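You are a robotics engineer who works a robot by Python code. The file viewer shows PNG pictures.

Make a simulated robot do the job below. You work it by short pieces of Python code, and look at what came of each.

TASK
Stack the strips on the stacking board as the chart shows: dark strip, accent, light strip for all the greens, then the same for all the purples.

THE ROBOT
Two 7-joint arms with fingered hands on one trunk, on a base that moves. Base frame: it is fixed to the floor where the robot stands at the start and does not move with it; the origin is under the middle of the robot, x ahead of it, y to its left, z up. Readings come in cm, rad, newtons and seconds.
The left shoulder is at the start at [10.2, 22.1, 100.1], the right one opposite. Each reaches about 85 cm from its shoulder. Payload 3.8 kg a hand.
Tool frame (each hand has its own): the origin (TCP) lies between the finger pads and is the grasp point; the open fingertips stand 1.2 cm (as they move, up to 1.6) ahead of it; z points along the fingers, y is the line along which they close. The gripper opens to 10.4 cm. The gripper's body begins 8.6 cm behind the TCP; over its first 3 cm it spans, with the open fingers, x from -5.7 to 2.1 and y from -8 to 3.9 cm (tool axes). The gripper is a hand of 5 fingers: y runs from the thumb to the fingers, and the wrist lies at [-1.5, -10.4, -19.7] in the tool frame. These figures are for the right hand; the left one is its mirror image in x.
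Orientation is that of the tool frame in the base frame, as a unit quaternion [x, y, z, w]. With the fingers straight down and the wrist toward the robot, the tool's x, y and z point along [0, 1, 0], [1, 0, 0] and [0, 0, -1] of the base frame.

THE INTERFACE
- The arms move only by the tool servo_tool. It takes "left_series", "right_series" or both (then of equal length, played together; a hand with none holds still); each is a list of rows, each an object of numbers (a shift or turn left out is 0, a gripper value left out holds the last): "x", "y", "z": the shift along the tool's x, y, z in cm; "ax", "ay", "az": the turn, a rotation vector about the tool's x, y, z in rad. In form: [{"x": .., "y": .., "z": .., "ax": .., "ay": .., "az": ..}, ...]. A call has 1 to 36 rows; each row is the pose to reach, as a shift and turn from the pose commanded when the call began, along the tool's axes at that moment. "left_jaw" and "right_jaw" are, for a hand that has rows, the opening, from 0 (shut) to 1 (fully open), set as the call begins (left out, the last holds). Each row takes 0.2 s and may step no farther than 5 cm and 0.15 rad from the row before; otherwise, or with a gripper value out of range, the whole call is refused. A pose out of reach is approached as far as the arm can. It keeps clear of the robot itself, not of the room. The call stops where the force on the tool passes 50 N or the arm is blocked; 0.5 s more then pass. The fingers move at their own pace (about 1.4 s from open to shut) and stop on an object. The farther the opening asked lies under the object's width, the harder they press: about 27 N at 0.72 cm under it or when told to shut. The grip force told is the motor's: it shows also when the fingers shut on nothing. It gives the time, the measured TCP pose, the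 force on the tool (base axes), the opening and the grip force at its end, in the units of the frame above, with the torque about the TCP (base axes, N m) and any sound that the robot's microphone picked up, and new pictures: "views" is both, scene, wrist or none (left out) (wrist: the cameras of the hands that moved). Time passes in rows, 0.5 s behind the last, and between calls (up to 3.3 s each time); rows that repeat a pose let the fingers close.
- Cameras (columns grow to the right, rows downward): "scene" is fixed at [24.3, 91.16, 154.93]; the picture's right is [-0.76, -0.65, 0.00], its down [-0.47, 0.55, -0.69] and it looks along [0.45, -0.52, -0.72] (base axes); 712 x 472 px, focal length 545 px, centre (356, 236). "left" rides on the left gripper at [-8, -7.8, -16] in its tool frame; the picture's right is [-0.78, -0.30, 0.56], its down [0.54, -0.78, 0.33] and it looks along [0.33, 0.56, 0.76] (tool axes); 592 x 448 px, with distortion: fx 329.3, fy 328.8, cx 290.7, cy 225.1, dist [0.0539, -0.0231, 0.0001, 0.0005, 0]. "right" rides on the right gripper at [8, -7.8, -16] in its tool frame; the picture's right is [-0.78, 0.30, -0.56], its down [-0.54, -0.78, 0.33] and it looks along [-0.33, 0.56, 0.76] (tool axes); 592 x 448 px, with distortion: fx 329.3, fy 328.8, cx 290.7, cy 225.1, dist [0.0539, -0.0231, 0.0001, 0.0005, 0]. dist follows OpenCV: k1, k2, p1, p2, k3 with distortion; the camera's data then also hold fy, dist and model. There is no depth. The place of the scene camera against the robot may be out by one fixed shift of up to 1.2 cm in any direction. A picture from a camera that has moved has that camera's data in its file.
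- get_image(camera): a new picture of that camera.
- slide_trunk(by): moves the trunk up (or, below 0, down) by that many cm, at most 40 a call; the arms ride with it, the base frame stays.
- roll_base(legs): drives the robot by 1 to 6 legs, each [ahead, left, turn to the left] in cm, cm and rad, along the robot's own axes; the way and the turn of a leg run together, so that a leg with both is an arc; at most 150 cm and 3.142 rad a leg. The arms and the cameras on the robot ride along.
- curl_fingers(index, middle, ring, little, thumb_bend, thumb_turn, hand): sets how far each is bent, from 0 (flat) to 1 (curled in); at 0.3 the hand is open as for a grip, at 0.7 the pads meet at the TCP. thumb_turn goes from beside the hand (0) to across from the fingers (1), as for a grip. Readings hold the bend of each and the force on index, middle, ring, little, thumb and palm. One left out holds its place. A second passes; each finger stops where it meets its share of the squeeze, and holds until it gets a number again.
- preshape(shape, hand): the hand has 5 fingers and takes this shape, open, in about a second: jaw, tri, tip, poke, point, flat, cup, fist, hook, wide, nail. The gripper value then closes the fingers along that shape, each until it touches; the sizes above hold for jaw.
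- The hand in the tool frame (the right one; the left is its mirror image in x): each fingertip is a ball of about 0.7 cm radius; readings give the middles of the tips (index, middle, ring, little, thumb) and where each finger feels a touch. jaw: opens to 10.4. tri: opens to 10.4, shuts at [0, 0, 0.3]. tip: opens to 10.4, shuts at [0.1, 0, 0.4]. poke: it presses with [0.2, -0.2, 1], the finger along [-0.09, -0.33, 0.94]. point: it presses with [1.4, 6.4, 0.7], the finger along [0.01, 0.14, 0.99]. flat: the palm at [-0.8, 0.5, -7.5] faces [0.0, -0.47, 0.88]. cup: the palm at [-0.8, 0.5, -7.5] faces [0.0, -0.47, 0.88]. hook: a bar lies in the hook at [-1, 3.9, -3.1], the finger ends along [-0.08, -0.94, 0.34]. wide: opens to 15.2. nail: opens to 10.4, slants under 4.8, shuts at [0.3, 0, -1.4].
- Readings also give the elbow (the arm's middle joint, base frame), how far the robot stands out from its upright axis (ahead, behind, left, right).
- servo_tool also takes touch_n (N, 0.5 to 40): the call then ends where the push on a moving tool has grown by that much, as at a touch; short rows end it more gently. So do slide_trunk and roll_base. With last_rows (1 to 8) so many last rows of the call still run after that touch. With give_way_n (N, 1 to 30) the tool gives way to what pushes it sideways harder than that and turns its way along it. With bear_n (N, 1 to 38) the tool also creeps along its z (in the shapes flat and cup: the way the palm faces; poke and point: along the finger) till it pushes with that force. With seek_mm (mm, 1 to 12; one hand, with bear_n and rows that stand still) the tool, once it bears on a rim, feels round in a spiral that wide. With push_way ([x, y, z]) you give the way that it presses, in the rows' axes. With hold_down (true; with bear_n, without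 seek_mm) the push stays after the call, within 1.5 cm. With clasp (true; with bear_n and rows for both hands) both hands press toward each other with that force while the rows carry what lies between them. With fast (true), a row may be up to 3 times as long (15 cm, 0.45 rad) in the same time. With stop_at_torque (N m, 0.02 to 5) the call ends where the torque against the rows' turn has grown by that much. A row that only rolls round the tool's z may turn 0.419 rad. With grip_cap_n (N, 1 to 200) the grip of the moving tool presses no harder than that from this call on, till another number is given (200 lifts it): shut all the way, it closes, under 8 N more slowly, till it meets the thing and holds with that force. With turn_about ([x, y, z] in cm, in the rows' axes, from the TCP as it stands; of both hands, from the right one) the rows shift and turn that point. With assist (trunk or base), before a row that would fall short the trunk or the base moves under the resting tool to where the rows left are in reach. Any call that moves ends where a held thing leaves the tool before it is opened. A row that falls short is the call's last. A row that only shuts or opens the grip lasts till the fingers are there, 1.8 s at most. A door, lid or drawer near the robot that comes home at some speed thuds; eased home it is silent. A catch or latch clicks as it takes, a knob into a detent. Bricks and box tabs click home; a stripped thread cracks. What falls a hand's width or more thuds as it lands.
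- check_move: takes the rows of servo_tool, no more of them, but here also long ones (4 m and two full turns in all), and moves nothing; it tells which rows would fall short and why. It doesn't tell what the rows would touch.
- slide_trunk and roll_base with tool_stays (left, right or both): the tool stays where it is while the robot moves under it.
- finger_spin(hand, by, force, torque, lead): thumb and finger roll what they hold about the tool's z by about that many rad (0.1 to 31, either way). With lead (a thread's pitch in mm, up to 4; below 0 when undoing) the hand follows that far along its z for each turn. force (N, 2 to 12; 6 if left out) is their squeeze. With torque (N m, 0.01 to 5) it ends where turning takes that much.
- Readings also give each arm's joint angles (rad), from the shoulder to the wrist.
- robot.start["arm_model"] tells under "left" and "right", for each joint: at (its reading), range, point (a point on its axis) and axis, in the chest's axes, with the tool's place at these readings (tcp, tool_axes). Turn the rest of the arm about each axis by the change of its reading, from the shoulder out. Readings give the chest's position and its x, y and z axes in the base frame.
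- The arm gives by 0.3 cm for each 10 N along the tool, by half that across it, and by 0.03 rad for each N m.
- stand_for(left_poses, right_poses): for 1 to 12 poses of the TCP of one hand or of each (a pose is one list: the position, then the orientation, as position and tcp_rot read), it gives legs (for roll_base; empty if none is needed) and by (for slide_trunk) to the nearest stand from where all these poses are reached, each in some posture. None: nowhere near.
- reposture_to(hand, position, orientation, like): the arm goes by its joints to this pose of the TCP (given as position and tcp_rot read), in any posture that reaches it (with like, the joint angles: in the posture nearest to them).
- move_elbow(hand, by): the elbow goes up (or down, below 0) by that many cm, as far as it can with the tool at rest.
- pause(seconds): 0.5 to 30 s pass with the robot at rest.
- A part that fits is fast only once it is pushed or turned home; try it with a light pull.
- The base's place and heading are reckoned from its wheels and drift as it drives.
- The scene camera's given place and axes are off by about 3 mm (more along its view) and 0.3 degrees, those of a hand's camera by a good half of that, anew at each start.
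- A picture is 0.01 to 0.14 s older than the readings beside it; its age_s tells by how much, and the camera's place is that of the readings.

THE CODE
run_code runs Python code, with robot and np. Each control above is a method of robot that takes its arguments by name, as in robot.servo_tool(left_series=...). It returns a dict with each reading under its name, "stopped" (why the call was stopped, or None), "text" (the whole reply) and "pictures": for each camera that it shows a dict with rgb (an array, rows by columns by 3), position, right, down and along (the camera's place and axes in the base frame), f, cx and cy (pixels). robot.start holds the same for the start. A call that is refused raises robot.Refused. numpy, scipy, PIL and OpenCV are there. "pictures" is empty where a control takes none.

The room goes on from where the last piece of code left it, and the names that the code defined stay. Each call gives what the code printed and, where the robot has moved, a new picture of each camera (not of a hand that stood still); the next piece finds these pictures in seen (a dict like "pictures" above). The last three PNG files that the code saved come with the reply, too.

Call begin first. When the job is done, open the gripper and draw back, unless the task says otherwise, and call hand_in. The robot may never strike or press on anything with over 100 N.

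Request:
begin()

```text
The code runs in /workdir/runs/start0.
time_s: 0.0
left_position: [38.45, 44.87, 113.51]
left_tcp_rot: [0.707, 0.707, 0.0, 0.001]
left_contact_force: [0.3, -1.1, -0.2]
left_wrist_torque: [0.0, 0.0, 0.0]
left_grip_width: 10.38
left_grip_force: 0.0
left_shape: jaw
left_bend: [0.3, 0.3, 0.3, 0.3, 0.3, 0.97]
left_finger forces: [0.0, 0.0, 0.0, 0.1, 0.0, 0.0]
left_fingertips: [[-0.55, 5.76, 0.3], [1.1, 5.89, 0.39], [2.83, 5.94, 0.04], [4.35, 5.73, -1.97], [-0.03, -5.91, 0.26]]
left_joint angles: [0.48, 1.662, 0.888, 1.73, 1.721, -1.943, 0.246]
left_elbow: [11.33, 50.83, 105.2]
right_position: [50.57, 3.34, 107.51]
right_tcp_rot: [0.707, 0.707, -0.001, 0.0]
right_contact_force: [-0.4, -0.1, -0.5]
right_wrist_torque: [0.02, 0.04, -0.04]
right_grip_width: 10.35
right_grip_force: 0.0
right_shape: jaw
right_bend: [0.3, 0.3, 0.3, 0.3, 0.3, 0.97]
right_finger forces: [0.1, 0.1, 0.1, 0.1, 0.1, 0.0]
right_fingertips: [[0.54, 5.81, 0.34], [-1.04, 5.94, 0.45], [-2.78, 5.9, -0.02], [-4.24, 5.7, -1.91], [0.03, -5.86, 0.2]]
right_joint angles: [2.196, 0.227, -1.068, 1.628, -1.92, 1.984, -1.902]
right_elbow: [37.55, -26.29, 109.77]
trunk travel left (down, up): [-10.0, 35.6]
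robot x, y, heading: [0.09, -0.22, -0.001]
stands out: [58.3, 31.6, 56.9, 33.1]
chest position: [6.38, 0.02, 101.44]
chest axes: [[0.9459, 0.0, -0.3246], [0.0, 1.0, -0.0001], [0.3246, 0.0001, 0.9459]]
at 0 s; pictures: scene, right, left
```

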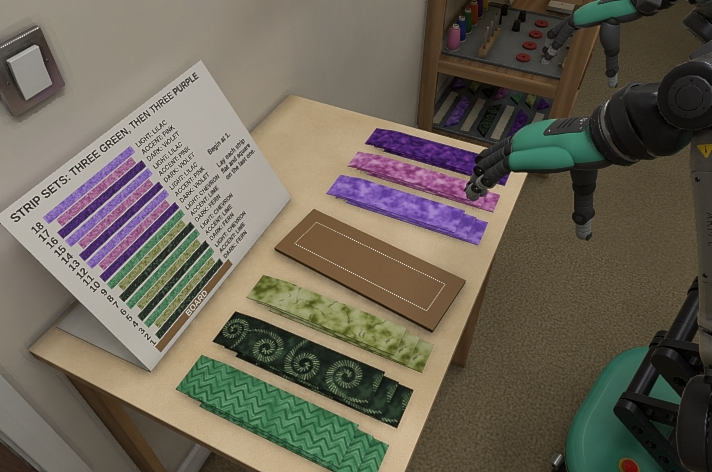

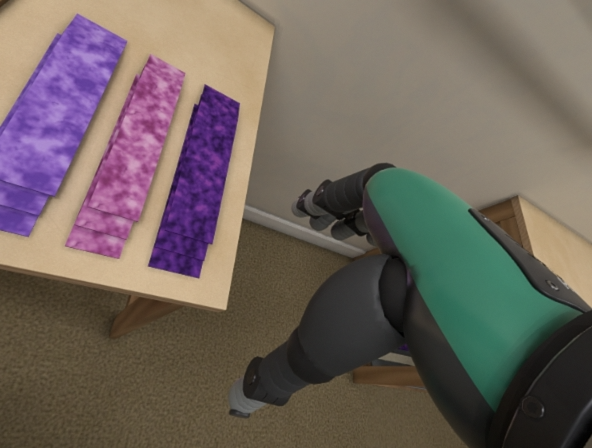

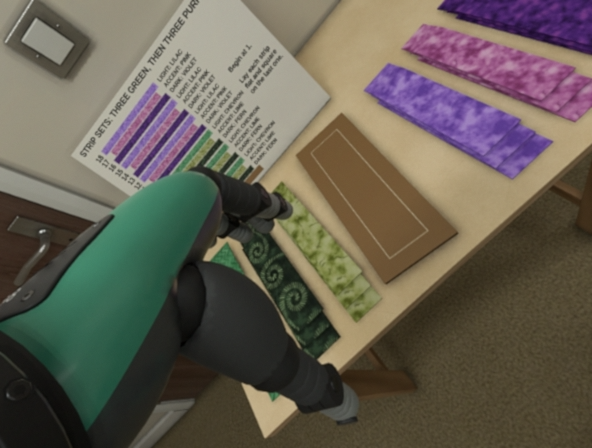

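```python
import numpy as np, cv2, json, os
from PIL import Image
print(robot.start.keys())
P=robot.start['pictures']
for k,v in P.items():
    print(k,{kk:(vv if kk!='rgb' else vv.shape) for kk,vv in v.items()})
def up(img,box,s,name):
    x0,y0,x1,y1=box
    im=Image.fromarray(img[y0:y1,x0:x1]).resize((int((x1-x0)*s),int((y1-y0)*s)),Image.LANCZOS)
    im.save(name)
up(P['scene']['rgb'],(0,50,300,380),4,'chart.png')
up(P['scene']['rgb'],(160,90,540,472),3.5,'table.png')
print(robot.start['arm_model'])
print(os.getcwd())
```

```text
dict_keys(['stopped', 'text', 'time_s', 'left_position', 'left_tcp_rot', 'left_contact_force', 'left_wrist_torque', 'left_grip_width', 'left_grip_force', 'left_shape', 'left_bend', 'left_finger forces', 'left_fingertips', 'left_joint angles', 'left_elbow', 'right_position', 'right_tcp_rot', 'right_contact_force', 'right_wrist_torque', 'right_grip_width', 'right_grip_force', 'right_shape', 'right_bend', 'right_finger forces', 'right_fingertips', 'right_joint angles', 'right_elbow', 'trunk travel left (down, up)', 'robot x, y, heading', 'stands out', 'chest position', 'chest axes', 'pictures', 'arm_model'])
scene {'position': array([ 24.3 ,  91.16, 154.93]), 'right': array([-0.7585, -0.6517,  0.    ]), 'down': array([-0.4707,  0.5478, -0.6917]), 'along': array([ 0.4508, -0.5246, -0.7222]), 'f': 545.4, 'cx': 356.0, 'cy': 236.0, 'age_s': 0.082, 'rgb': (472, 712, 3)}
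right {'position': array([ 42.83,  11.12, 123.52]), 'right': array([ 0.2973, -0.7751,  0.5575]), 'down': array([-0.7773, -0.5356, -0.3302]), 'along': array([ 0.5544, -0.3352, -0.7618]), 'f': 329.3, 'cx': 290.7, 'cy': 225.1, 'fy': 328.8, 'dist': array([ 0.0539, -0.0231,  0.0001,  0.0005,  0.    ]), 'model': 'radial', 'age_s': 0.034, 'rgb': (448, 592, 3)}
left {'position': array([ 30.7 ,  36.83, 129.52]), 'right': array([-0.2957, -0.7761, -0.557 ]), 'down': array([-0.7765,  0.5349, -0.333 ]), 'along': array([ 0.5564,  0.334 , -0.7608]), 'f': 329.3, 'cx': 290.7, 'cy': 225.1, 'fy': 328.8, 'dist': array([ 0.0539, -0.0231,  0.0001,  0.0005,  0.    ]), 'model': 'radial', 'age_s': 0.028, 'rgb': (448, 592, 3)}
{'left': {'at': [0.48049, 1.66138, 0.88907, 1.7298, 1.72089, -1.94238, 0.24574], 'range': [[-1.15192, 2.96706], [-0.40143, 2.56563], [-2.56563, 2.56563], [0.03491, 2.51327], [-2.86234, 2.86234], [-2.00713, 2.00713], [-3.00197, 3.00197]], 'point': [[3.96, 15.19, 0.02], [3.96, 22.1, 0.02], [3.59, 30.82, 0.72], [3.33, 50.97, 5.26], [5.46, 51.46, 15.94], [10.03, 46.4, 37.17], [14.59, 46.39, 34.09]], 'axis': [[0.0, -1.0, -0.0001], [0.8866, 0.0, 0.4625], [0.0419, -0.9959, -0.0804], [0.9787, 0.0571, -0.1973], [-0.2051, 0.2272, -0.952], [-0.1369, -0.9698, -0.2019], [-0.8285, 0.0004, 0.56]], 'slides': [False, False, False, False, False, False, False], 'tcp': [26.31, 44.89, 21.91], 'tool_axes': [[0.0007, 1.0, 0.0003], [0.9459, -0.0008, 0.3246], [0.3246, 0.0001, -0.9459]]}, 'right': {'at': [2.19493, 0.22637, -1.06867, 1.62804, -1.91969, 1.98514, -1.90189], 'range': [[-1.15192, 2.96706], [-0.40143, 2.56563], [-2.56563, 2.56563], [0.03491, 2.51327], [-2.86234, 2.86234], [-2.00713, 2.00713], [-3.00197, 3.00197]], 'point': [[3.96, -15.22, 0.02], [3.96, -22.12, 0.01], [10.89, -24.09, 5.01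], [26.69, -26.15, 18.15], [27.25, -17.59, 24.87], [23.53, 1.72, 35.4], [28.09, 1.72, 32.32]], 'axis': [[0.0, -1.0, -0.0001], [0.5847, 0.0001, -0.8113], [0.7906, -0.2245, 0.5697], [-0.6001, -0.4691, 0.6479], [-0.1668, 0.8656, 0.4722], [-0.53, 0.3251, -0.7832], [0.8282, 0.0002, -0.5604]], 'slides': [False, False, False, False, False, False, False], 'tcp': [39.81, 3.22, 20.13], 'tool_axes': [[-0.0002, 1.0, 0.0001], [0.946, 0.0001, 0.3242], [0.3242, 0.0002, -0.946]]}}
/workdir/runs/start0
at 0 s; pictures: chart.png, table.png
```

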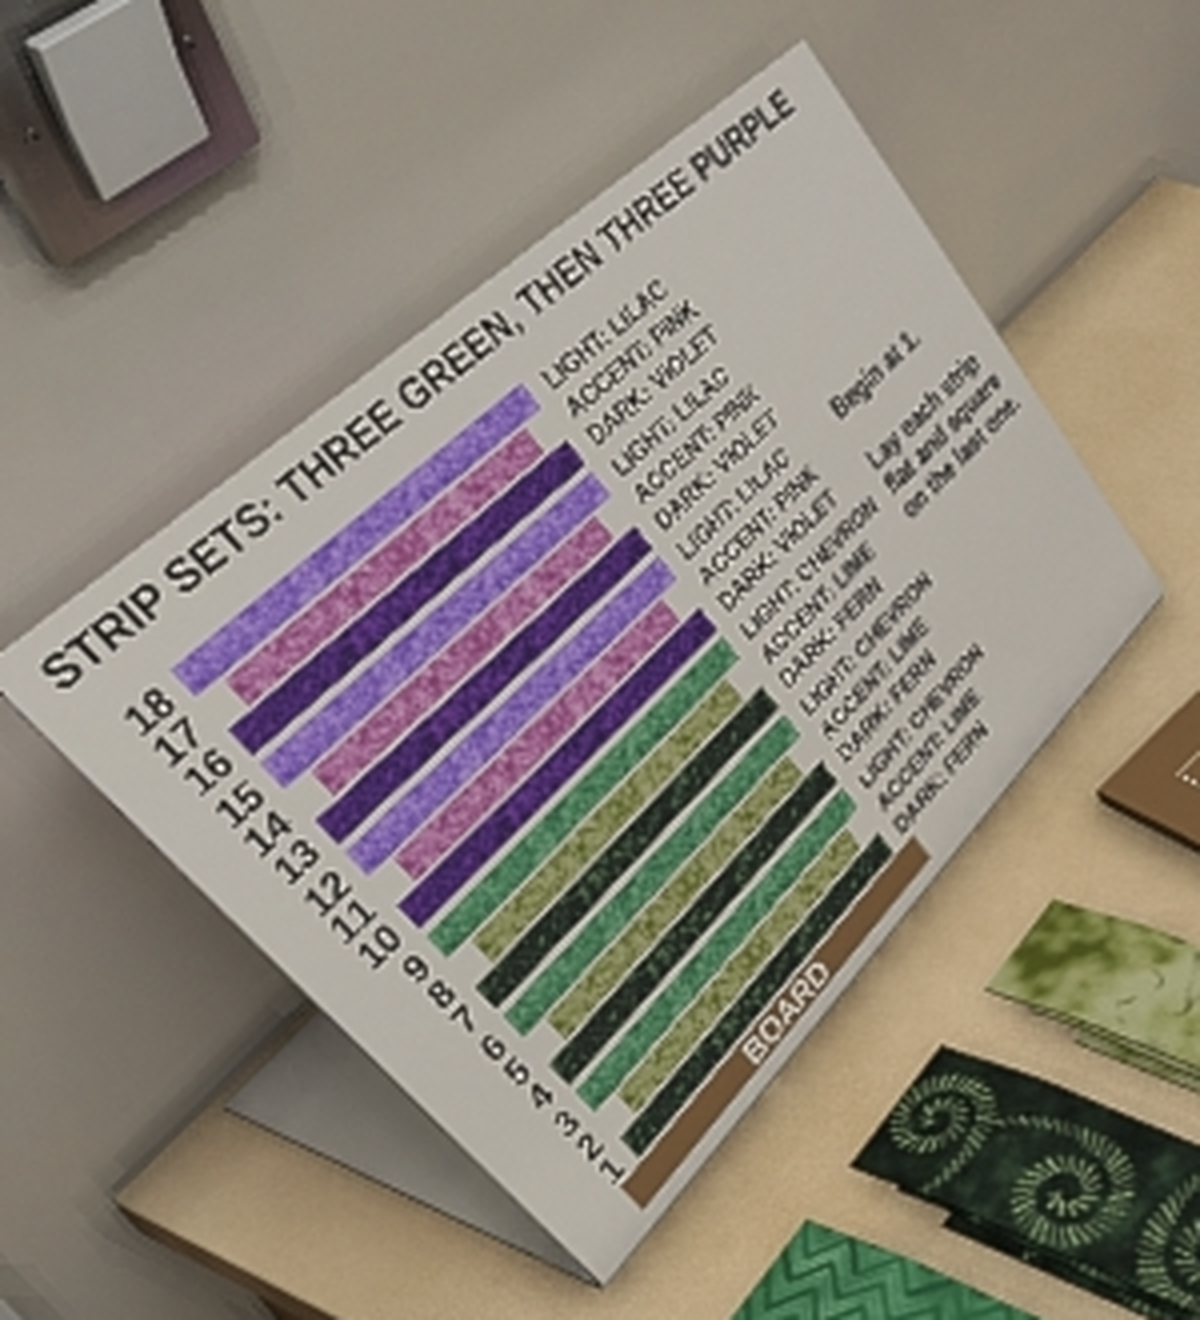

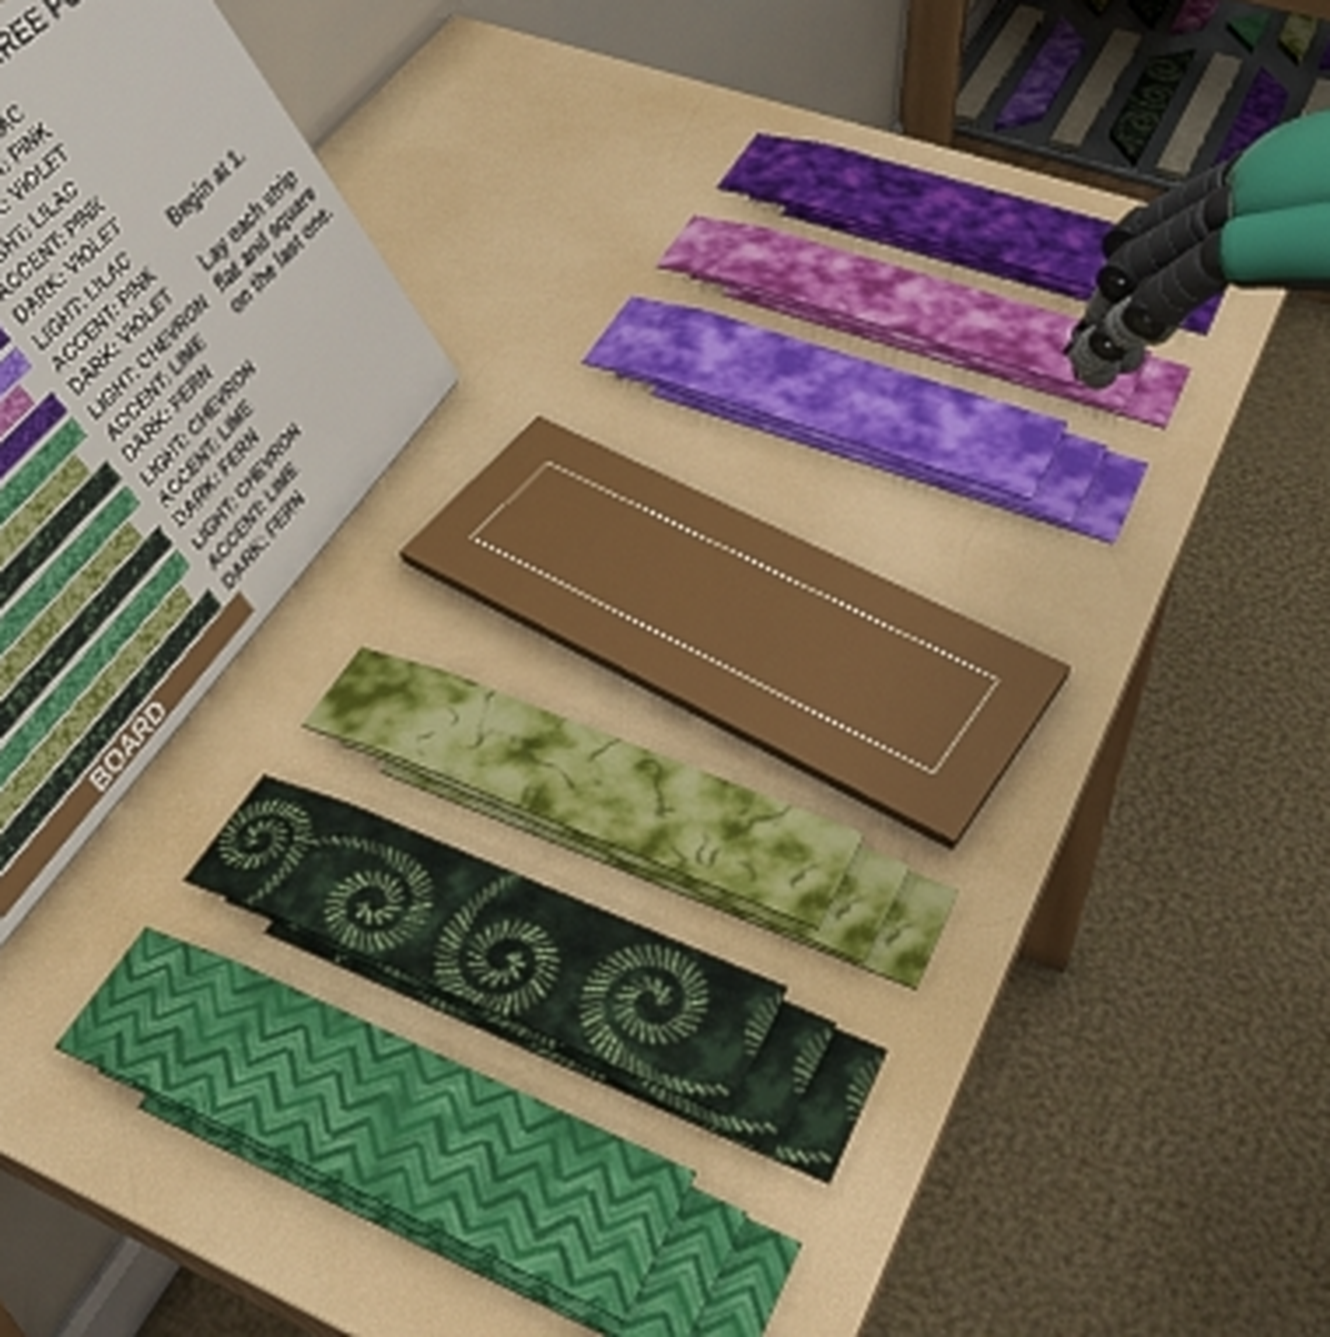

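```python
from scipy.spatial.transform import Rotation as Rot
def camK(c):
    return np.array([[c['f'],0,c['cx']],[0,c.get('fy',c['f']),c['cy']],[0,0,1.]])
def camR(c):
    R=np.array([c['right'],c['down'],c['along']],float).T
    U,_,Vt=np.linalg.svd(R); return U@Vt
def ray(c,uv):
    uv=np.array(uv,float).reshape(-1,1,2)
    d=c.get('dist',None)
    n=cv2.undistortPoints(uv,camK(c),None if d is None else np.array(d,float)).reshape(-1,2)
    v=np.c_[n,np.ones(len(n))]@camR(c).T
    return v/np.linalg.norm(v,axis=1,keepdims=True)
def onz(c,uv,z):
    v=ray(c,uv); p=np.array(c['position'],float)
    t=(z-p[2])/v[:,2]
    return p+v*t[:,None]
def proj(c,X):
    X=np.array(X,float).reshape(-1,3)
    Y=(X-np.array(c['position']))@camR(c)
    d=c.get('dist',None)
    uv,_=cv2.projectPoints(Y.reshape(-1,1,3),np.zeros(3),np.zeros(3),camK(c),np.zeros(5) if d is None else np.array(d,float))
    return uv.reshape(-1,2)
def tri(obs):
    A=np.zeros((3,3));b=np.zeros(3)
    for c,uv in obs:
        v=ray(c,uv)[0];M=np.eye(3)-np.outer(v,v);A+=M;b+=M@np.array(c['position'])
    X=np.linalg.solve(A,b)
    return X,[np.round(proj(c,X)[0]-np.array(uv),1) for c,uv in obs]
np.set_printoptions(precision=2,suppress=True,linewidth=160)
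S0=P['scene'];L0=P['left'];R0=P['right']
def t2s(x,y): return (160+x/3.5-0.5,90+y/3.5-0.5)
for s,l in [((540,417),(343,113)),((402,553),(296,153)),((1070,667),(457,233)),((953,838),(388,281)),((548,462),(334,128)),((472,538),(311,153)),((998,680),(428,230)),((934,773),(388,258))]:
    print(tri([(S0,t2s(*s)),(L0,l)]))
print('lilac near corners')
print(tri([(S0,t2s(1147,462)),(L0,(553,142)),(R0,(26,236))]))
print(tri([(S0,t2s(632,297)),(L0,(389,63)),(R0,(127,41))]))
print(tri([(S0,t2s(584,362)),(L0,(365,91)),(R0,(78,14))]))
up(L0['rgb'],(200,0,592,448),3,'l.png')
up(R0['rgb'],(0,0,300,330),4,'r.png')
```

```text
(array([79.94, 38.73, 82.88]), [array([0.4, 0.9]), array([-0.4, -1. ])])
(array([78.63, 50.49, 83.  ]), [array([-0.4, -0.9]), array([0.3, 0.8])])
(array([48.11, 35.04, 83.38]), [array([0.7, 0.7]), array([-0.7, -1.1])])
(array([47.02, 46.24, 82.58]), [array([0.5, 0.5]), array([-0.4, -0.7])])
(array([76.75, 41.52, 83.95]), [array([-0.2, -0.5]), array([0.2, 0.5])])
(array([76.22, 47.69, 83.2 ]), [array([0.2, 0.4]), array([-0.2, -0.4])])
(array([50.45, 37.81, 83.21]), [array([0.3, 0.4]), array([-0.3, -0.5])])
(array([49.54, 44.47, 83.54]), [array([0., 0.]), array([-0., -0.])])
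lilac near corners
(array([52.86, 19.82, 82.6 ]), [array([0.9, 1.2]), array([-0.6, -2. ]), array([-0.1, -0.4])])
(array([83.34, 27.32, 82.31]), [array([0.6, 0.9]), array([-0.6, -0.6]), array([ 0.6, -0.1])])
(array([81.7 , 33.31, 82.2 ]), [array([0.4, 1. ]), array([-0.5, -1.1]), array([-0. ,  0.3])])
at 0 s; pictures: l.png, r.png
```

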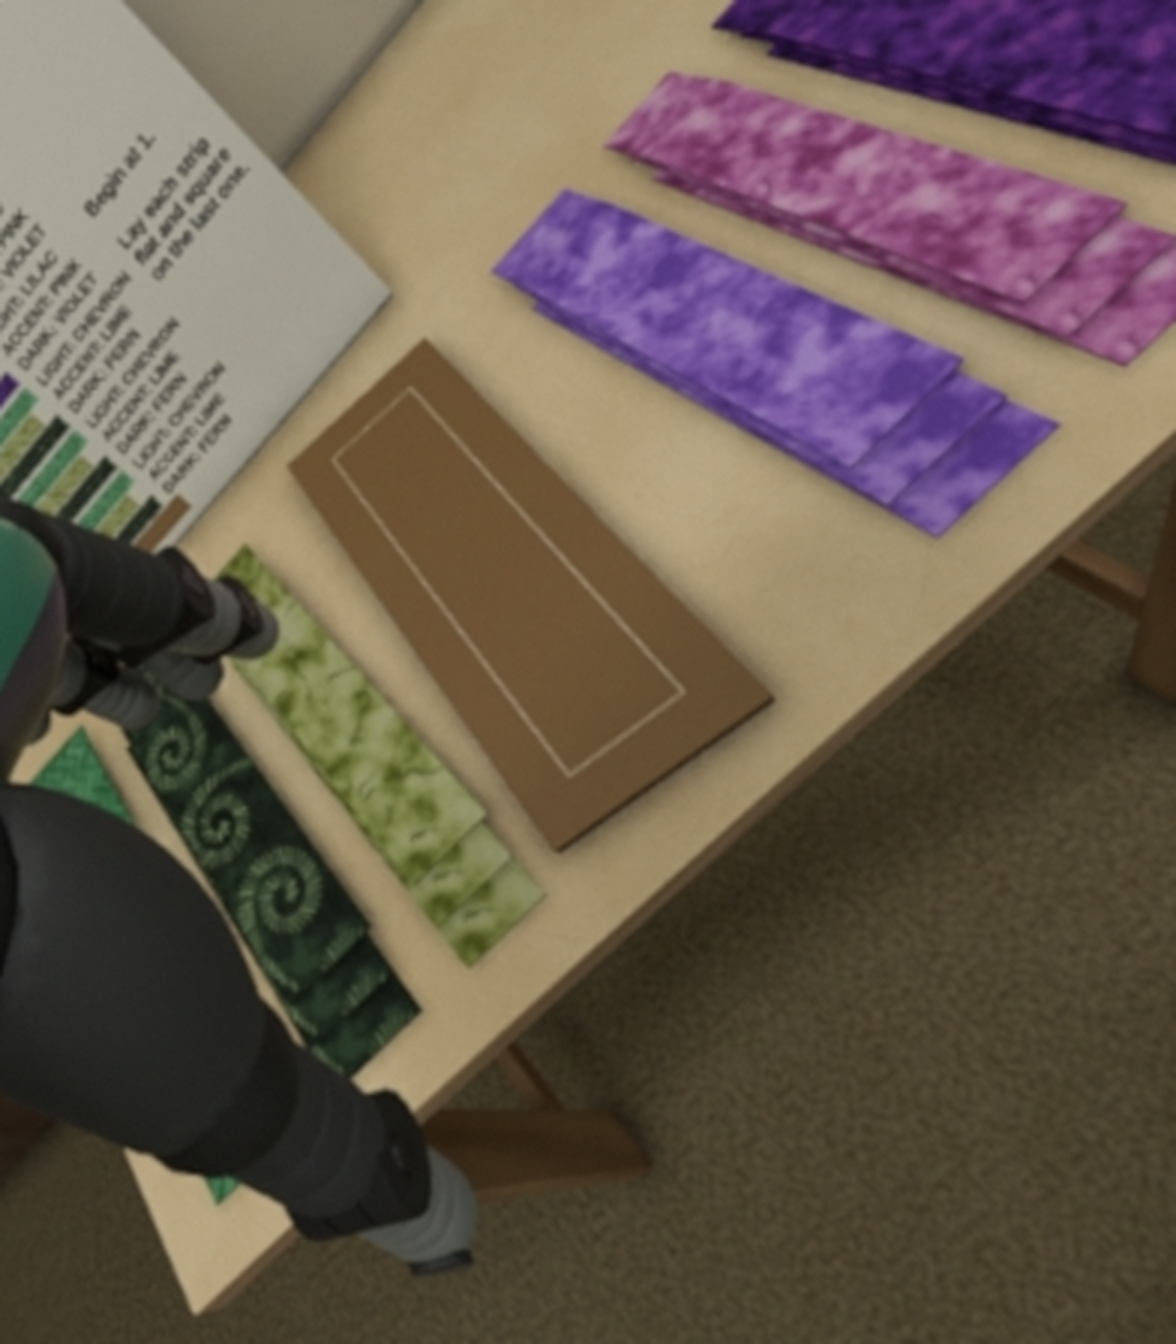

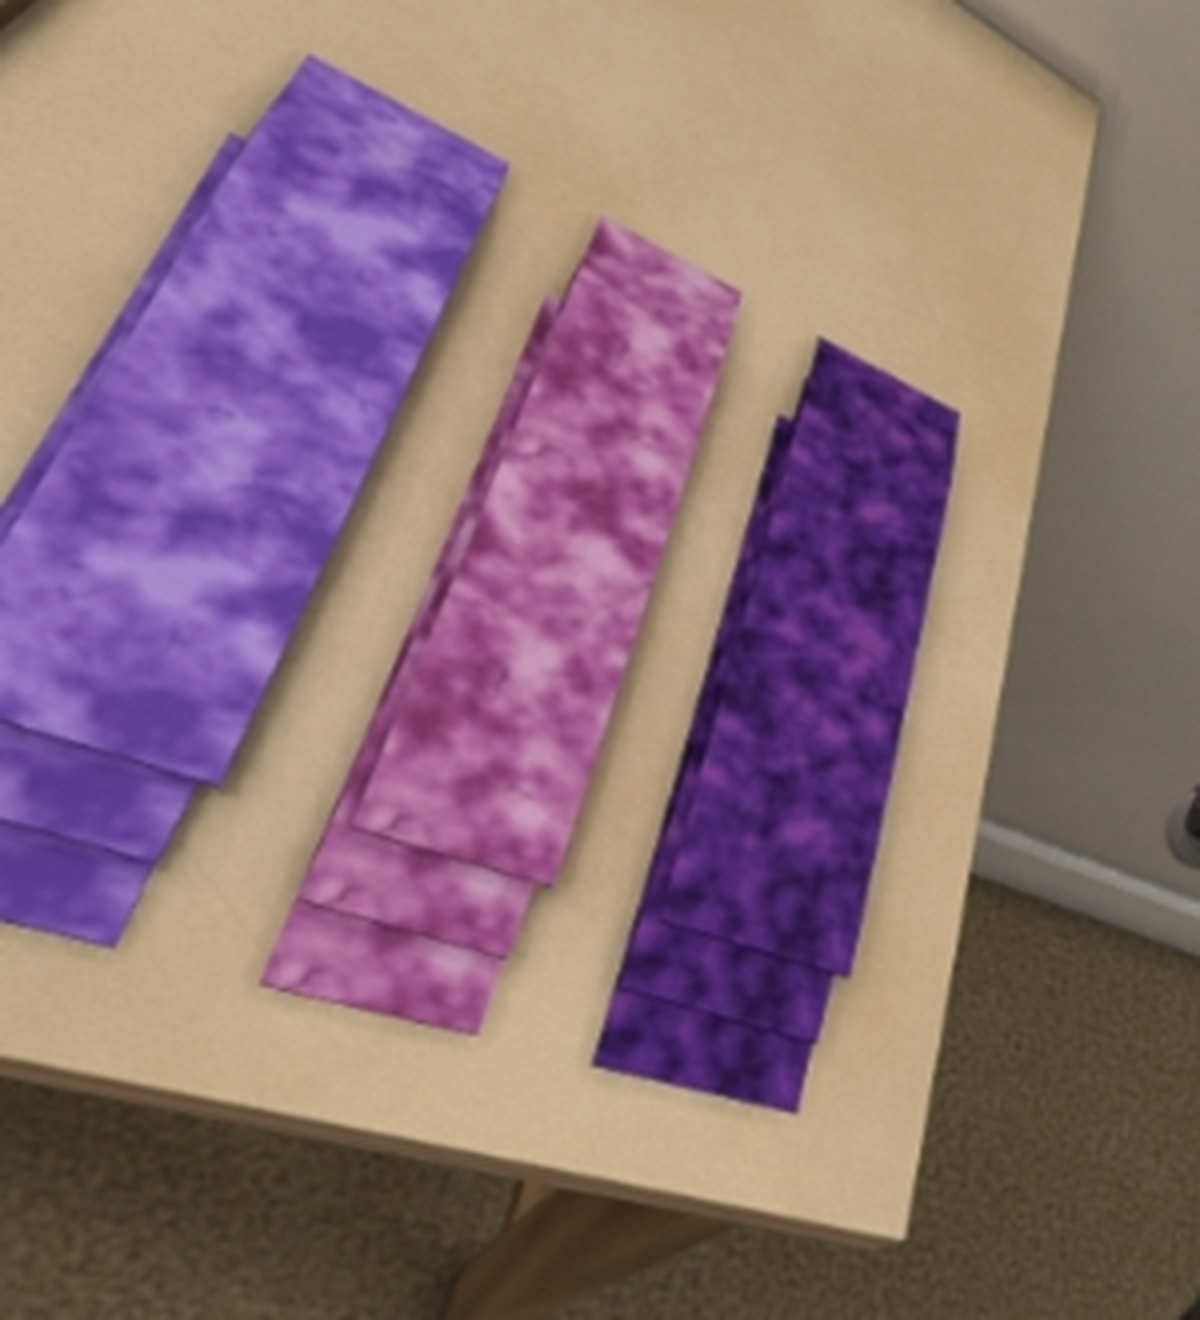

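```python
def ortho(c,z,xr,yr,s=10,grid=5,name=None,O=(0,0),th=0):
    # top view: up = +x, left = +y  (frame with origin O rotated by th)
    xs=np.arange(xr[1],xr[0],-1/s)-0.5/s; ys=np.arange(yr[1],yr[0],-1/s)-0.5/s
    Y,X=np.meshgrid(ys,xs)
    cs,sn=np.cos(th),np.sin(th)
    W=np.c_[(O[0]+cs*X-sn*Y).ravel(),(O[1]+sn*X+cs*Y).ravel(),np.full(X.size,z)]
    Yc=(W-np.array(c['position']))@camR(c)
    x=Yc[:,0]/Yc[:,2];y=Yc[:,1]/Yc[:,2]
    d=c.get('dist',None); r2=x*x+y*y
    if d is not None:
        k=1+d[0]*r2+d[1]*r2*r2
        x,y=x*k+2*d[2]*x*y+d[3]*(r2+2*x*x),y*k+d[2]*(r2+2*y*y)+2*d[3]*x*y
    u=c['f']*x+c['cx'];v=c.get('fy',c['f'])*y+c['cy']
    bad=(Yc[:,2]<=0)|(r2>2.0);u[bad]=-10
    im=cv2.remap(c['rgb'],u.reshape(X.shape).astype(np.float32),v.reshape(X.shape).astype(np.float32),cv2.INTER_CUBIC)
    if grid:
        ov=im.copy()
        for gx in np.arange(np.ceil(xr[0]/grid)*grid,xr[1],grid):
            r=int(round((xr[1]-gx)*s)); cv2.line(ov,(0,r),(im.shape[1],r),(255,255,255),1)
        for gy in np.arange(np.ceil(yr[0]/grid)*grid,yr[1],grid):
            q=int(round((yr[1]-gy)*s)); cv2.line(ov,(q,0),(q,im.shape[0]),(255,255,255),1)
        im=cv2.addWeighted(ov,0.3,im,0.7,0)
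        for gx in np.arange(np.ceil(xr[0]/grid)*grid,xr[1],grid):
            r=int(round((xr[1]-gx)*s)); cv2.putText(im,'%g'%gx,(2,r-2),0,0.45,(255,255,0),1)
        for gy in np.arange(np.ceil(yr[0]/grid)*grid,yr[1],grid):
            q=int(round((yr[1]-gy)*s)); cv2.putText(im,'%g'%gy,(q+2,12),0,0.45,(255,255,0),1)
    if name: Image.fromarray(im).save(name)
    return im
ortho(S0,82.3,(30,110),(-10,95),12,name='o.png');
```

```text
at 0 s; pictures: o.png
```

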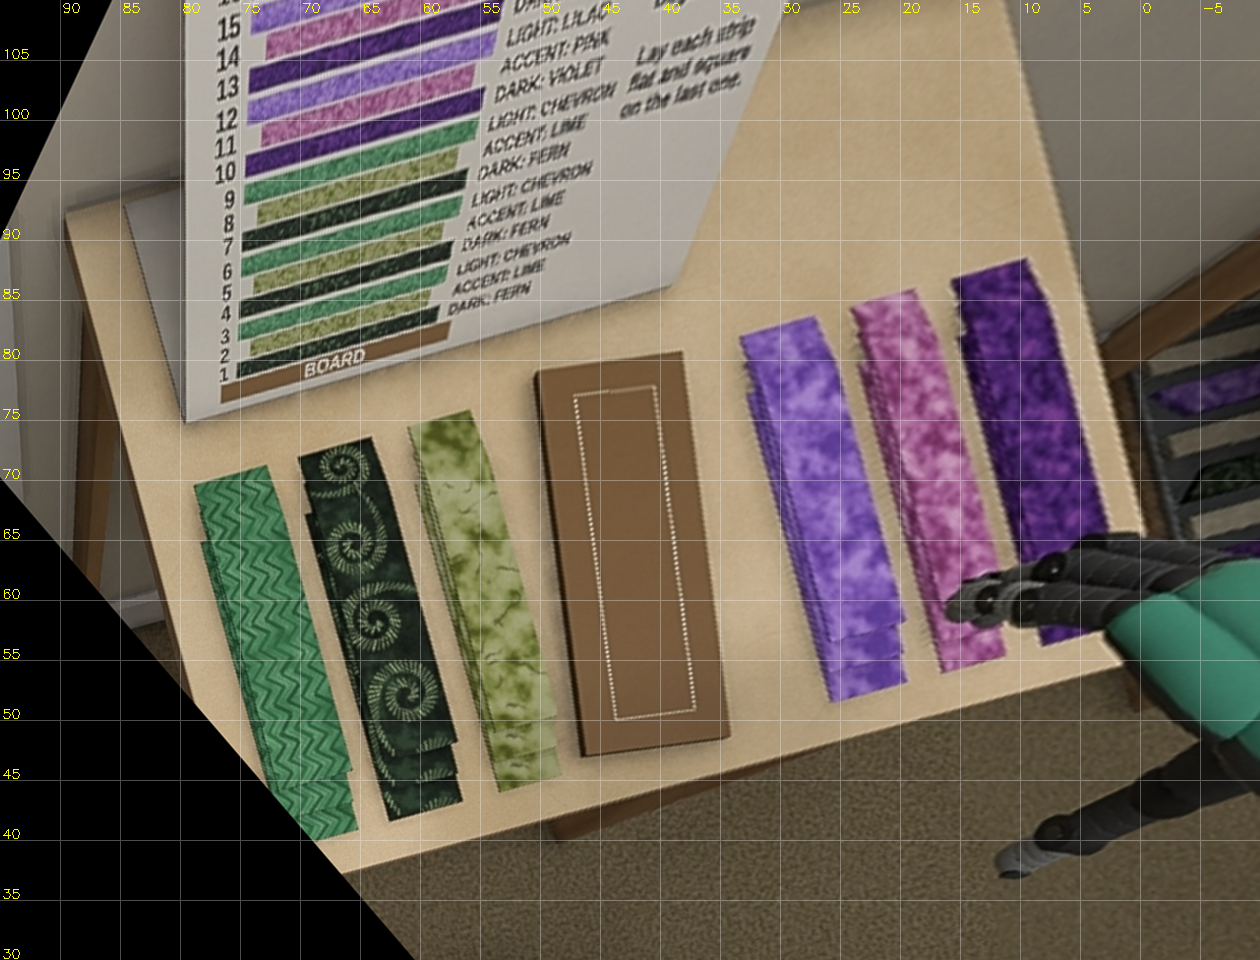

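```python
import time
th0=np.radians(14.6)
ortho(S0,82.3,(45,120),(-20,70),13,name='o.png',th=th0);
def toT(p,th=th0):
    p=np.array(p,float).reshape(-1,3);c,s=np.cos(th),np.sin(th)
    return np.c_[c*p[:,0]+s*p[:,1],-s*p[:,0]+c*p[:,1],p[:,2]]
print('chart corner', toT(tri([(S0,(1,223)),(L0,(71,157))])[0]), toT(tri([(S0,(290,199)),(L0,(330,97))])[0]))
print('chart bottom', toT(onz(S0,[(150,371),(290,199)],82)))
for z in (15,25): print('base front',z,onz(S0,[(567,450),(600,370),(640,348)],z))
print('feet',toT(onz(L0,[(415,388),(590,232)],0)),toT(onz(R0,[(113,337)],0)),toT(onz(S0,[(460,366)],0)))
```

```text
chart corner [[106.25  58.59 108.35]] [[93.19 16.28 82.39]]
chart bottom [[92.59 58.03 82.  ]
 [93.39 15.98 82.  ]]
base front 15 [[ 20.45  12.04  15.  ]
 [ 23.64 -15.74  15.  ]
 [ 17.69 -30.51  15.  ]]
base front 25 [[ 20.73  17.69  25.  ]
 [ 23.69  -8.1   25.  ]
 [ 18.16 -21.82  25.  ]]
feet [[ 55.47  59.95   0.  ]
 [ 57.98 -13.22   0.  ]] [[ 55.49 -14.22   0.  ]] [[ 56.46 -14.05   0.  ]]
at 0 s; pictures: o.png
```

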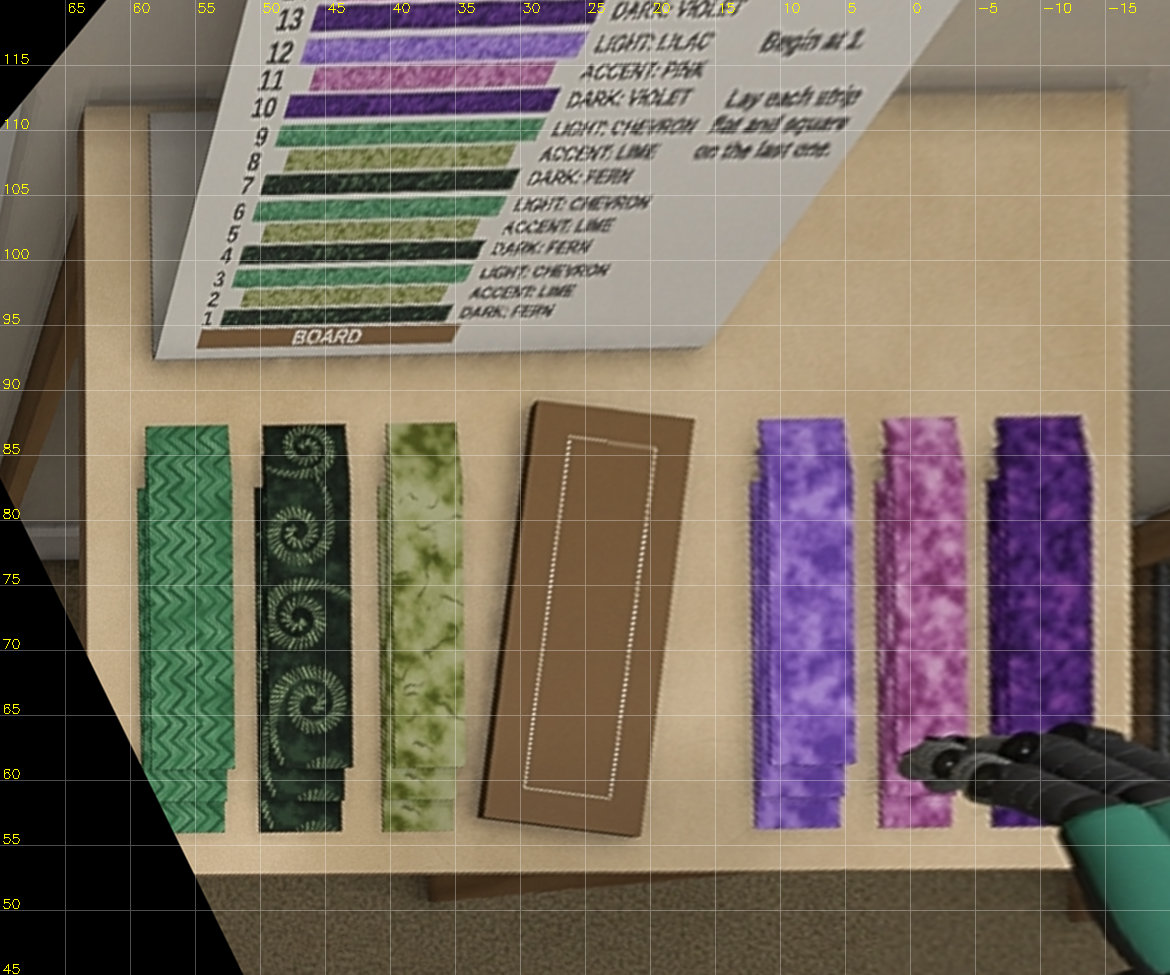

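```python
ST=dict(robot.start)
def upd(r):
    global ST
    for k,v in r.items():
        if k!='pictures': ST[k]=v
    if r.get('stopped'): print('STOPPED:',r['stopped'])
    return r
def pose(h):
    return np.array(ST[h+'_position'],float),Rot.from_quat(ST[h+'_tcp_rot']).as_matrix()
def Rz(a): return Rot.from_rotvec([0,0,a]).as_matrix()
def Ry(a): return Rot.from_rotvec([0,a,0]).as_matrix()
def Rx(a): return Rot.from_rotvec([a,0,0]).as_matrix()
RD=np.array([[0,1,0],[1,0,0],[0,0,-1.]]).T
def mkrows(p0,R0_,path):
    rows=[]
    for p,R in path:
        d=R0_.T@(np.array(p)-p0);a=Rot.from_matrix(R0_.T@R).as_rotvec()
        rows.append(dict(x=float(d[0]),y=float(d[1]),z=float(d[2]),ax=float(a[0]),ay=float(a[1]),az=float(a[2])))
    return rows
def interp(p0,R0_,p1,R1,step=3.0,astep=0.1,n=None,ease=True):
    p1=np.array(p1,float);a=Rot.from_matrix(R0_.T@R1).as_rotvec()
    k=1.5 if ease else 1
    if n is None: n=int(max(1,np.ceil(k*np.linalg.norm(p1-p0)/step),np.ceil(k*np.linalg.norm(a)/astep)))
    out=[]
    for i in range(1,n+1):
        t=i/n
        if ease: t=t*t*(3-2*t)
        out.append((p0+(p1-p0)*t,R0_@Rot.from_rotvec(a*t).as_matrix()))
    return out
def play(h,path,jaw=None,views=None,**kw):
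    r=None;p0,R0_=pose(h)
    for i in range(0,len(path),36):
        seg=path[i:i+36]
        a={h+'_series':mkrows(p0,R0_,seg)}
        if jaw is not None: a[h+'_jaw']=jaw
        if views and i+36>=len(path): a['views']=views
        r=upd(robot.servo_tool(**a,**kw))
        if r['stopped']: break
        p0,R0_=seg[-1]
    return r
def go(h,p,R=None,step=4.0,astep=0.13,**kw):
    p0,R0_=pose(h)
    if R is None: R=R0_
    r=play(h,interp(p0,R0_,p,R,step,astep),**kw)
    p1,R1=pose(h);e=np.linalg.norm(p1-p);ea=np.linalg.norm(Rot.from_matrix(R1.T@R).as_rotvec())
    if e>0.4 or ea>0.03: print('go err',h,p1-np.array(p),round(ea,3)); print(r['text'][:300])
    return r
def chk(h,p,R):
    p0,R0_=pose(h)
    r=robot.check_move(**{h+'_series':mkrows(p0,R0_,[(np.array(p,float),R)])});return r['text']
pl,Rl=pose('left')
print(chk('left',pl,Rz(1.2)@Rl))
print(chk('left',pl+[0,10,0],Rz(1.2)@Rl))
print(chk('left',pl+[-10,10,0],Rz(1.4)@Rl))
```

```text
every row is in reach
left fingertips at the last pose, as now bent (base frame): [[41.1, 50.1, 113.3], [39.6, 50.8, 113.2], [38.0, 51.5, 113.6], [36.5, 51.8, 115.5], [36.3, 39.4, 113.4]]
every row is in reach
left fingertips at the last pose, as now bent (base frame): [[41.1, 60.1, 113.3], [39.6, 60.8, 113.2], [38.0, 61.5, 113.6], [36.5, 61.8, 115.5], [36.3, 49.4, 113.4]]
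every row is in reach
left fingertips at the last pose, as now bent (base frame): [[30.0, 60.5, 113.3], [28.4, 60.9, 113.2], [26.7, 61.3, 113.6], [25.2, 61.3, 115.5], [27.4, 49.1, 113.4]]
at 0 s; pictures: scene
```

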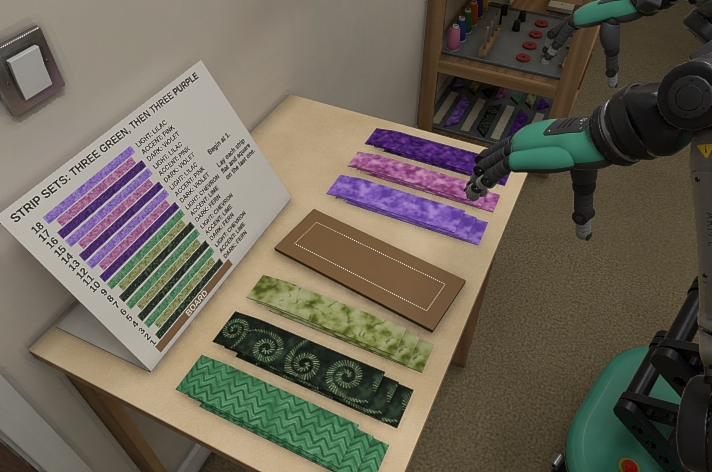

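```python
t=time.time()
r=go('left',pl+[-6,6,0],Rz(1.4)@Rl)
print(r['text']);print(time.time()-t)
```

```text
time_s: 3.6
left_position: [32.44, 50.93, 113.56]
left_tcp_rot: [0.085, 0.996, 0.0, 0.002]
left_contact_force: [-0.2, -0.5, 0.1]
left_wrist_torque: [0.01, -0.04, 0.02]
left_grip_width: 10.38
left_grip_force: 0.0
left_shape: jaw
left_bend: [0.3, 0.3, 0.3, 0.3, 0.3, 0.97]
left_finger forces: [0.1, 0.0, 0.0, 0.0, 0.1, 0.0]
left_fingertips: [[-0.55, 5.76, 0.3], [1.1, 5.89, 0.39], [2.83, 5.94, 0.04], [4.35, 5.73, -1.97], [-0.03, -5.91, 0.26]]
left_joint angles: [0.991, 2.347, -0.077, 1.831, 1.728, -1.885, 1.292]
left_elbow: [0.34, 43.18, 117.72]
right_position: [50.56, 3.32, 107.54]
right_tcp_rot: [0.707, 0.707, -0.001, 0.0]
right_contact_force: [-0.6, -0.4, -0.2]
right_wrist_torque: [0.03, -0.02, -0.02]
right_grip_width: 10.35
right_grip_force: 0.0
right_shape: jaw
right_bend: [0.3, 0.3, 0.3, 0.3, 0.3, 0.97]
right_finger forces: [0.0, 0.0, 0.0, 0.1, 0.1, 0.1]
right_fingertips: [[0.54, 5.81, 0.34], [-1.04, 5.94, 0.45], [-2.78, 5.9, -0.02], [-4.24, 5.7, -1.91], [0.03, -5.86, 0.2]]
right_joint angles: [2.197, 0.227, -1.068, 1.627, -1.918, 1.986, -1.902]
right_elbow: [37.55, -26.29, 109.77]
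left joints allow a turn about the tool's z of: [2.618, -0.524]
trunk travel left (down, up): [-10.0, 35.6]
robot x, y, heading: [0.09, -0.22, -0.001]
stands out: [58.2, 31.6, 58.7, 33.1]
chest position: [6.39, 0.03, 101.4]
chest axes: [[0.9457, -0.0001, -0.325], [0.0, 1.0, -0.0002], [0.325, 0.0002, 0.9457]]
4.937159776687622
at 4 s; pictures: scene, left
```

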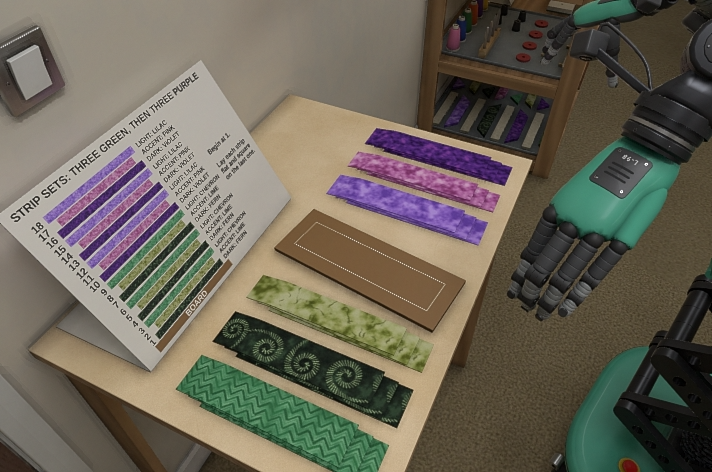

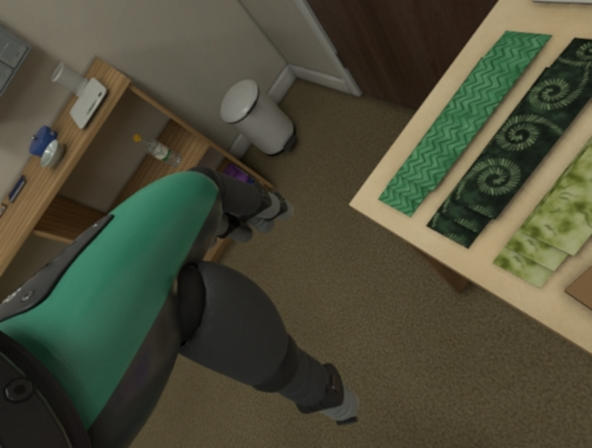

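```python
S1=seen['scene'];L1=seen['left']
print(onz(L1,[(275,190),(205,280)],0))
r=go('left',pl,Rl)
r=upd(robot.roll_base(legs=[[10,27.8,0]]))
r=upd(robot.roll_base(legs=[[0,0,0.266]]))
print(r['text'])
```

```text
[[  2.76 170.42   0.  ]
 [-62.11 157.25   0.  ]]
time_s: 11.6
left_position: [35.71, 81.9, 113.37]
left_tcp_rot: [0.609, 0.793, -0.001, -0.001]
left_contact_force: [-0.6, -0.3, -0.6]
left_wrist_torque: [0.04, 0.01, 0.0]
left_grip_width: 10.38
left_grip_force: 0.1
left_shape: jaw
left_bend: [0.3, 0.3, 0.3, 0.3, 0.3, 0.97]
left_finger forces: [0.0, 0.1, 0.0, 0.1, 0.0, 0.0]
left_fingertips: [[-0.55, 5.76, 0.3], [1.1, 5.89, 0.39], [2.83, 5.94, 0.04], [4.35, 5.73, -1.97], [-0.03, -5.91, 0.26]]
left_joint angles: [1.075, 1.918, 0.093, 1.728, 1.944, -1.702, 0.18]
left_elbow: [2.41, 77.7, 109.39]
right_position: [58.13, 44.84, 107.5]
right_tcp_rot: [0.608, 0.794, 0.0, -0.001]
right_contact_force: [0.5, -0.3, -0.1]
right_wrist_torque: [0.04, 0.01, 0.01]
right_grip_width: 10.35
right_grip_force: 0.0
right_shape: jaw
right_bend: [0.3, 0.3, 0.3, 0.3, 0.3, 0.97]
right_finger forces: [0.1, 0.0, 0.0, 0.0, 0.0, 0.0]
right_fingertips: [[0.54, 5.81, 0.34], [-1.04, 5.94, 0.45], [-2.78, 5.9, -0.02], [-4.24, 5.7, -1.91], [0.03, -5.86, 0.2]]
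right_joint angles: [2.197, 0.227, -1.068, 1.627, -1.918, 1.986, -1.902]
right_elbow: [53.01, 13.22, 109.89]
trunk travel left (down, up): [-9.9, 35.7]
robot x, y, heading: [10.25, 28.51, 0.262]
stands out: [58.3, 38.0, 56.2, 33.5]
chest position: [16.31, 30.29, 101.26]
chest axes: [[0.9133, 0.2445, -0.3256], [-0.2585, 0.966, 0.0003], [0.3146, 0.0839, 0.9455]]
at 12 s; pictures: scene, right, left
```

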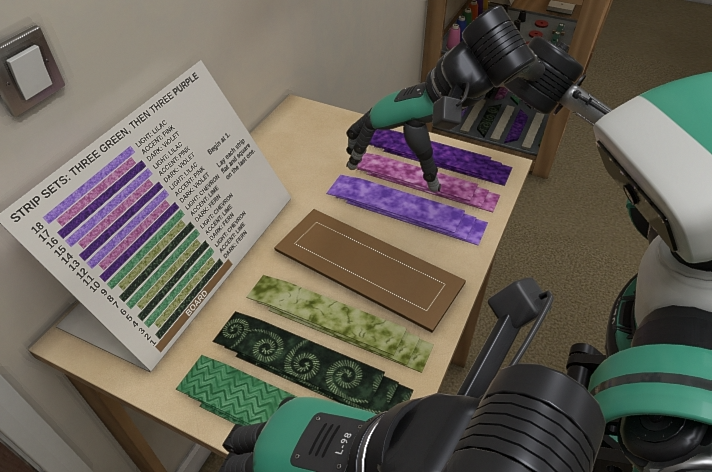

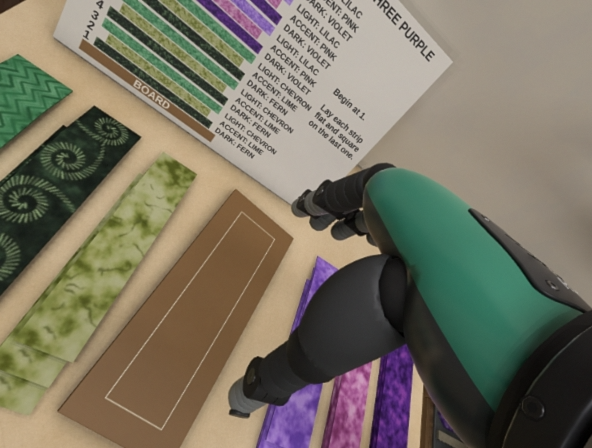

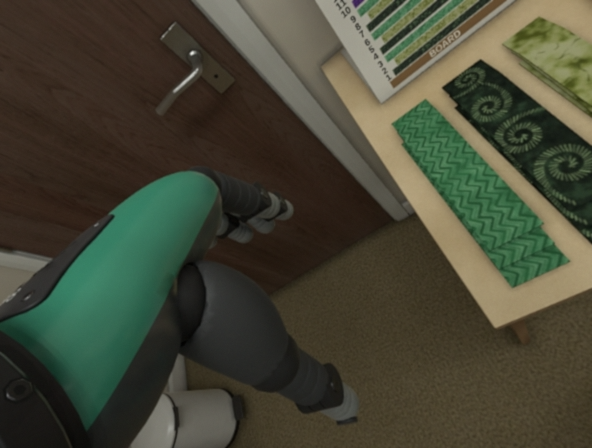

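```python
R2=seen['right'];L2=seen['left']
r=upd(robot.slide_trunk(by=15))
r=upd(robot.preshape(shape='tip',hand='right'))
print(r['text'])
```

```text
time_s: 14.9
left_position: [35.69, 81.93, 128.28]
left_tcp_rot: [0.609, 0.793, -0.001, -0.002]
left_contact_force: [-0.3, 0.5, -0.9]
left_wrist_torque: [-0.02, -0.01, -0.01]
left_grip_width: 10.38
left_grip_force: 0.0
left_shape: jaw
left_bend: [0.3, 0.3, 0.3, 0.3, 0.3, 0.97]
left_finger forces: [0.0, 0.0, 0.0, 0.0, 0.0, 0.0]
left_fingertips: [[-0.55, 5.76, 0.3], [1.1, 5.89, 0.39], [2.83, 5.94, 0.04], [4.35, 5.73, -1.97], [-0.03, -5.91, 0.26]]
left_joint angles: [0.529, 1.874, 0.291, 1.677, 1.869, -1.595, 0.187]
left_elbow: [-0.07, 77.27, 127.35]
right_position: [58.21, 44.8, 122.49]
right_tcp_rot: [0.609, 0.793, 0.001, 0.0]
right_contact_force: [0.0, -0.3, 0.2]
right_wrist_torque: [-0.01, -0.04, -0.03]
right_grip_width: 9.77
right_grip_force: 0.0
right_shape: tip
right_bend: [0.31, 0.9, 0.93, 0.92, 0.33, 0.97]
right_finger forces: [0.0, 0.0, 0.1, 0.1, 0.0, 0.0]
right_fingertips: [[-0.01, 5.82, 0.24], [-0.93, -0.26, -4.26], [-2.5, -0.69, -5.22], [-3.62, -0.91, -5.48], [0.03, -5.86, 0.2]]
right_joint angles: [2.098, 0.272, -1.337, 1.487, -1.812, 1.716, -1.969]
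right_elbow: [46.47, 10.03, 129.65]
trunk travel left (down, up): [-24.9, 20.7]
robot x, y, heading: [10.25, 28.51, 0.26]
stands out: [57.3, 38.0, 56.3, 34.1]
chest position: [10.41, 28.68, 117.86]
chest axes: [[0.9602, 0.256, -0.1121], [-0.2576, 0.9662, -0.0001], [0.1083, 0.029, 0.9937]]
at 15 s; pictures: scene, right, left
```

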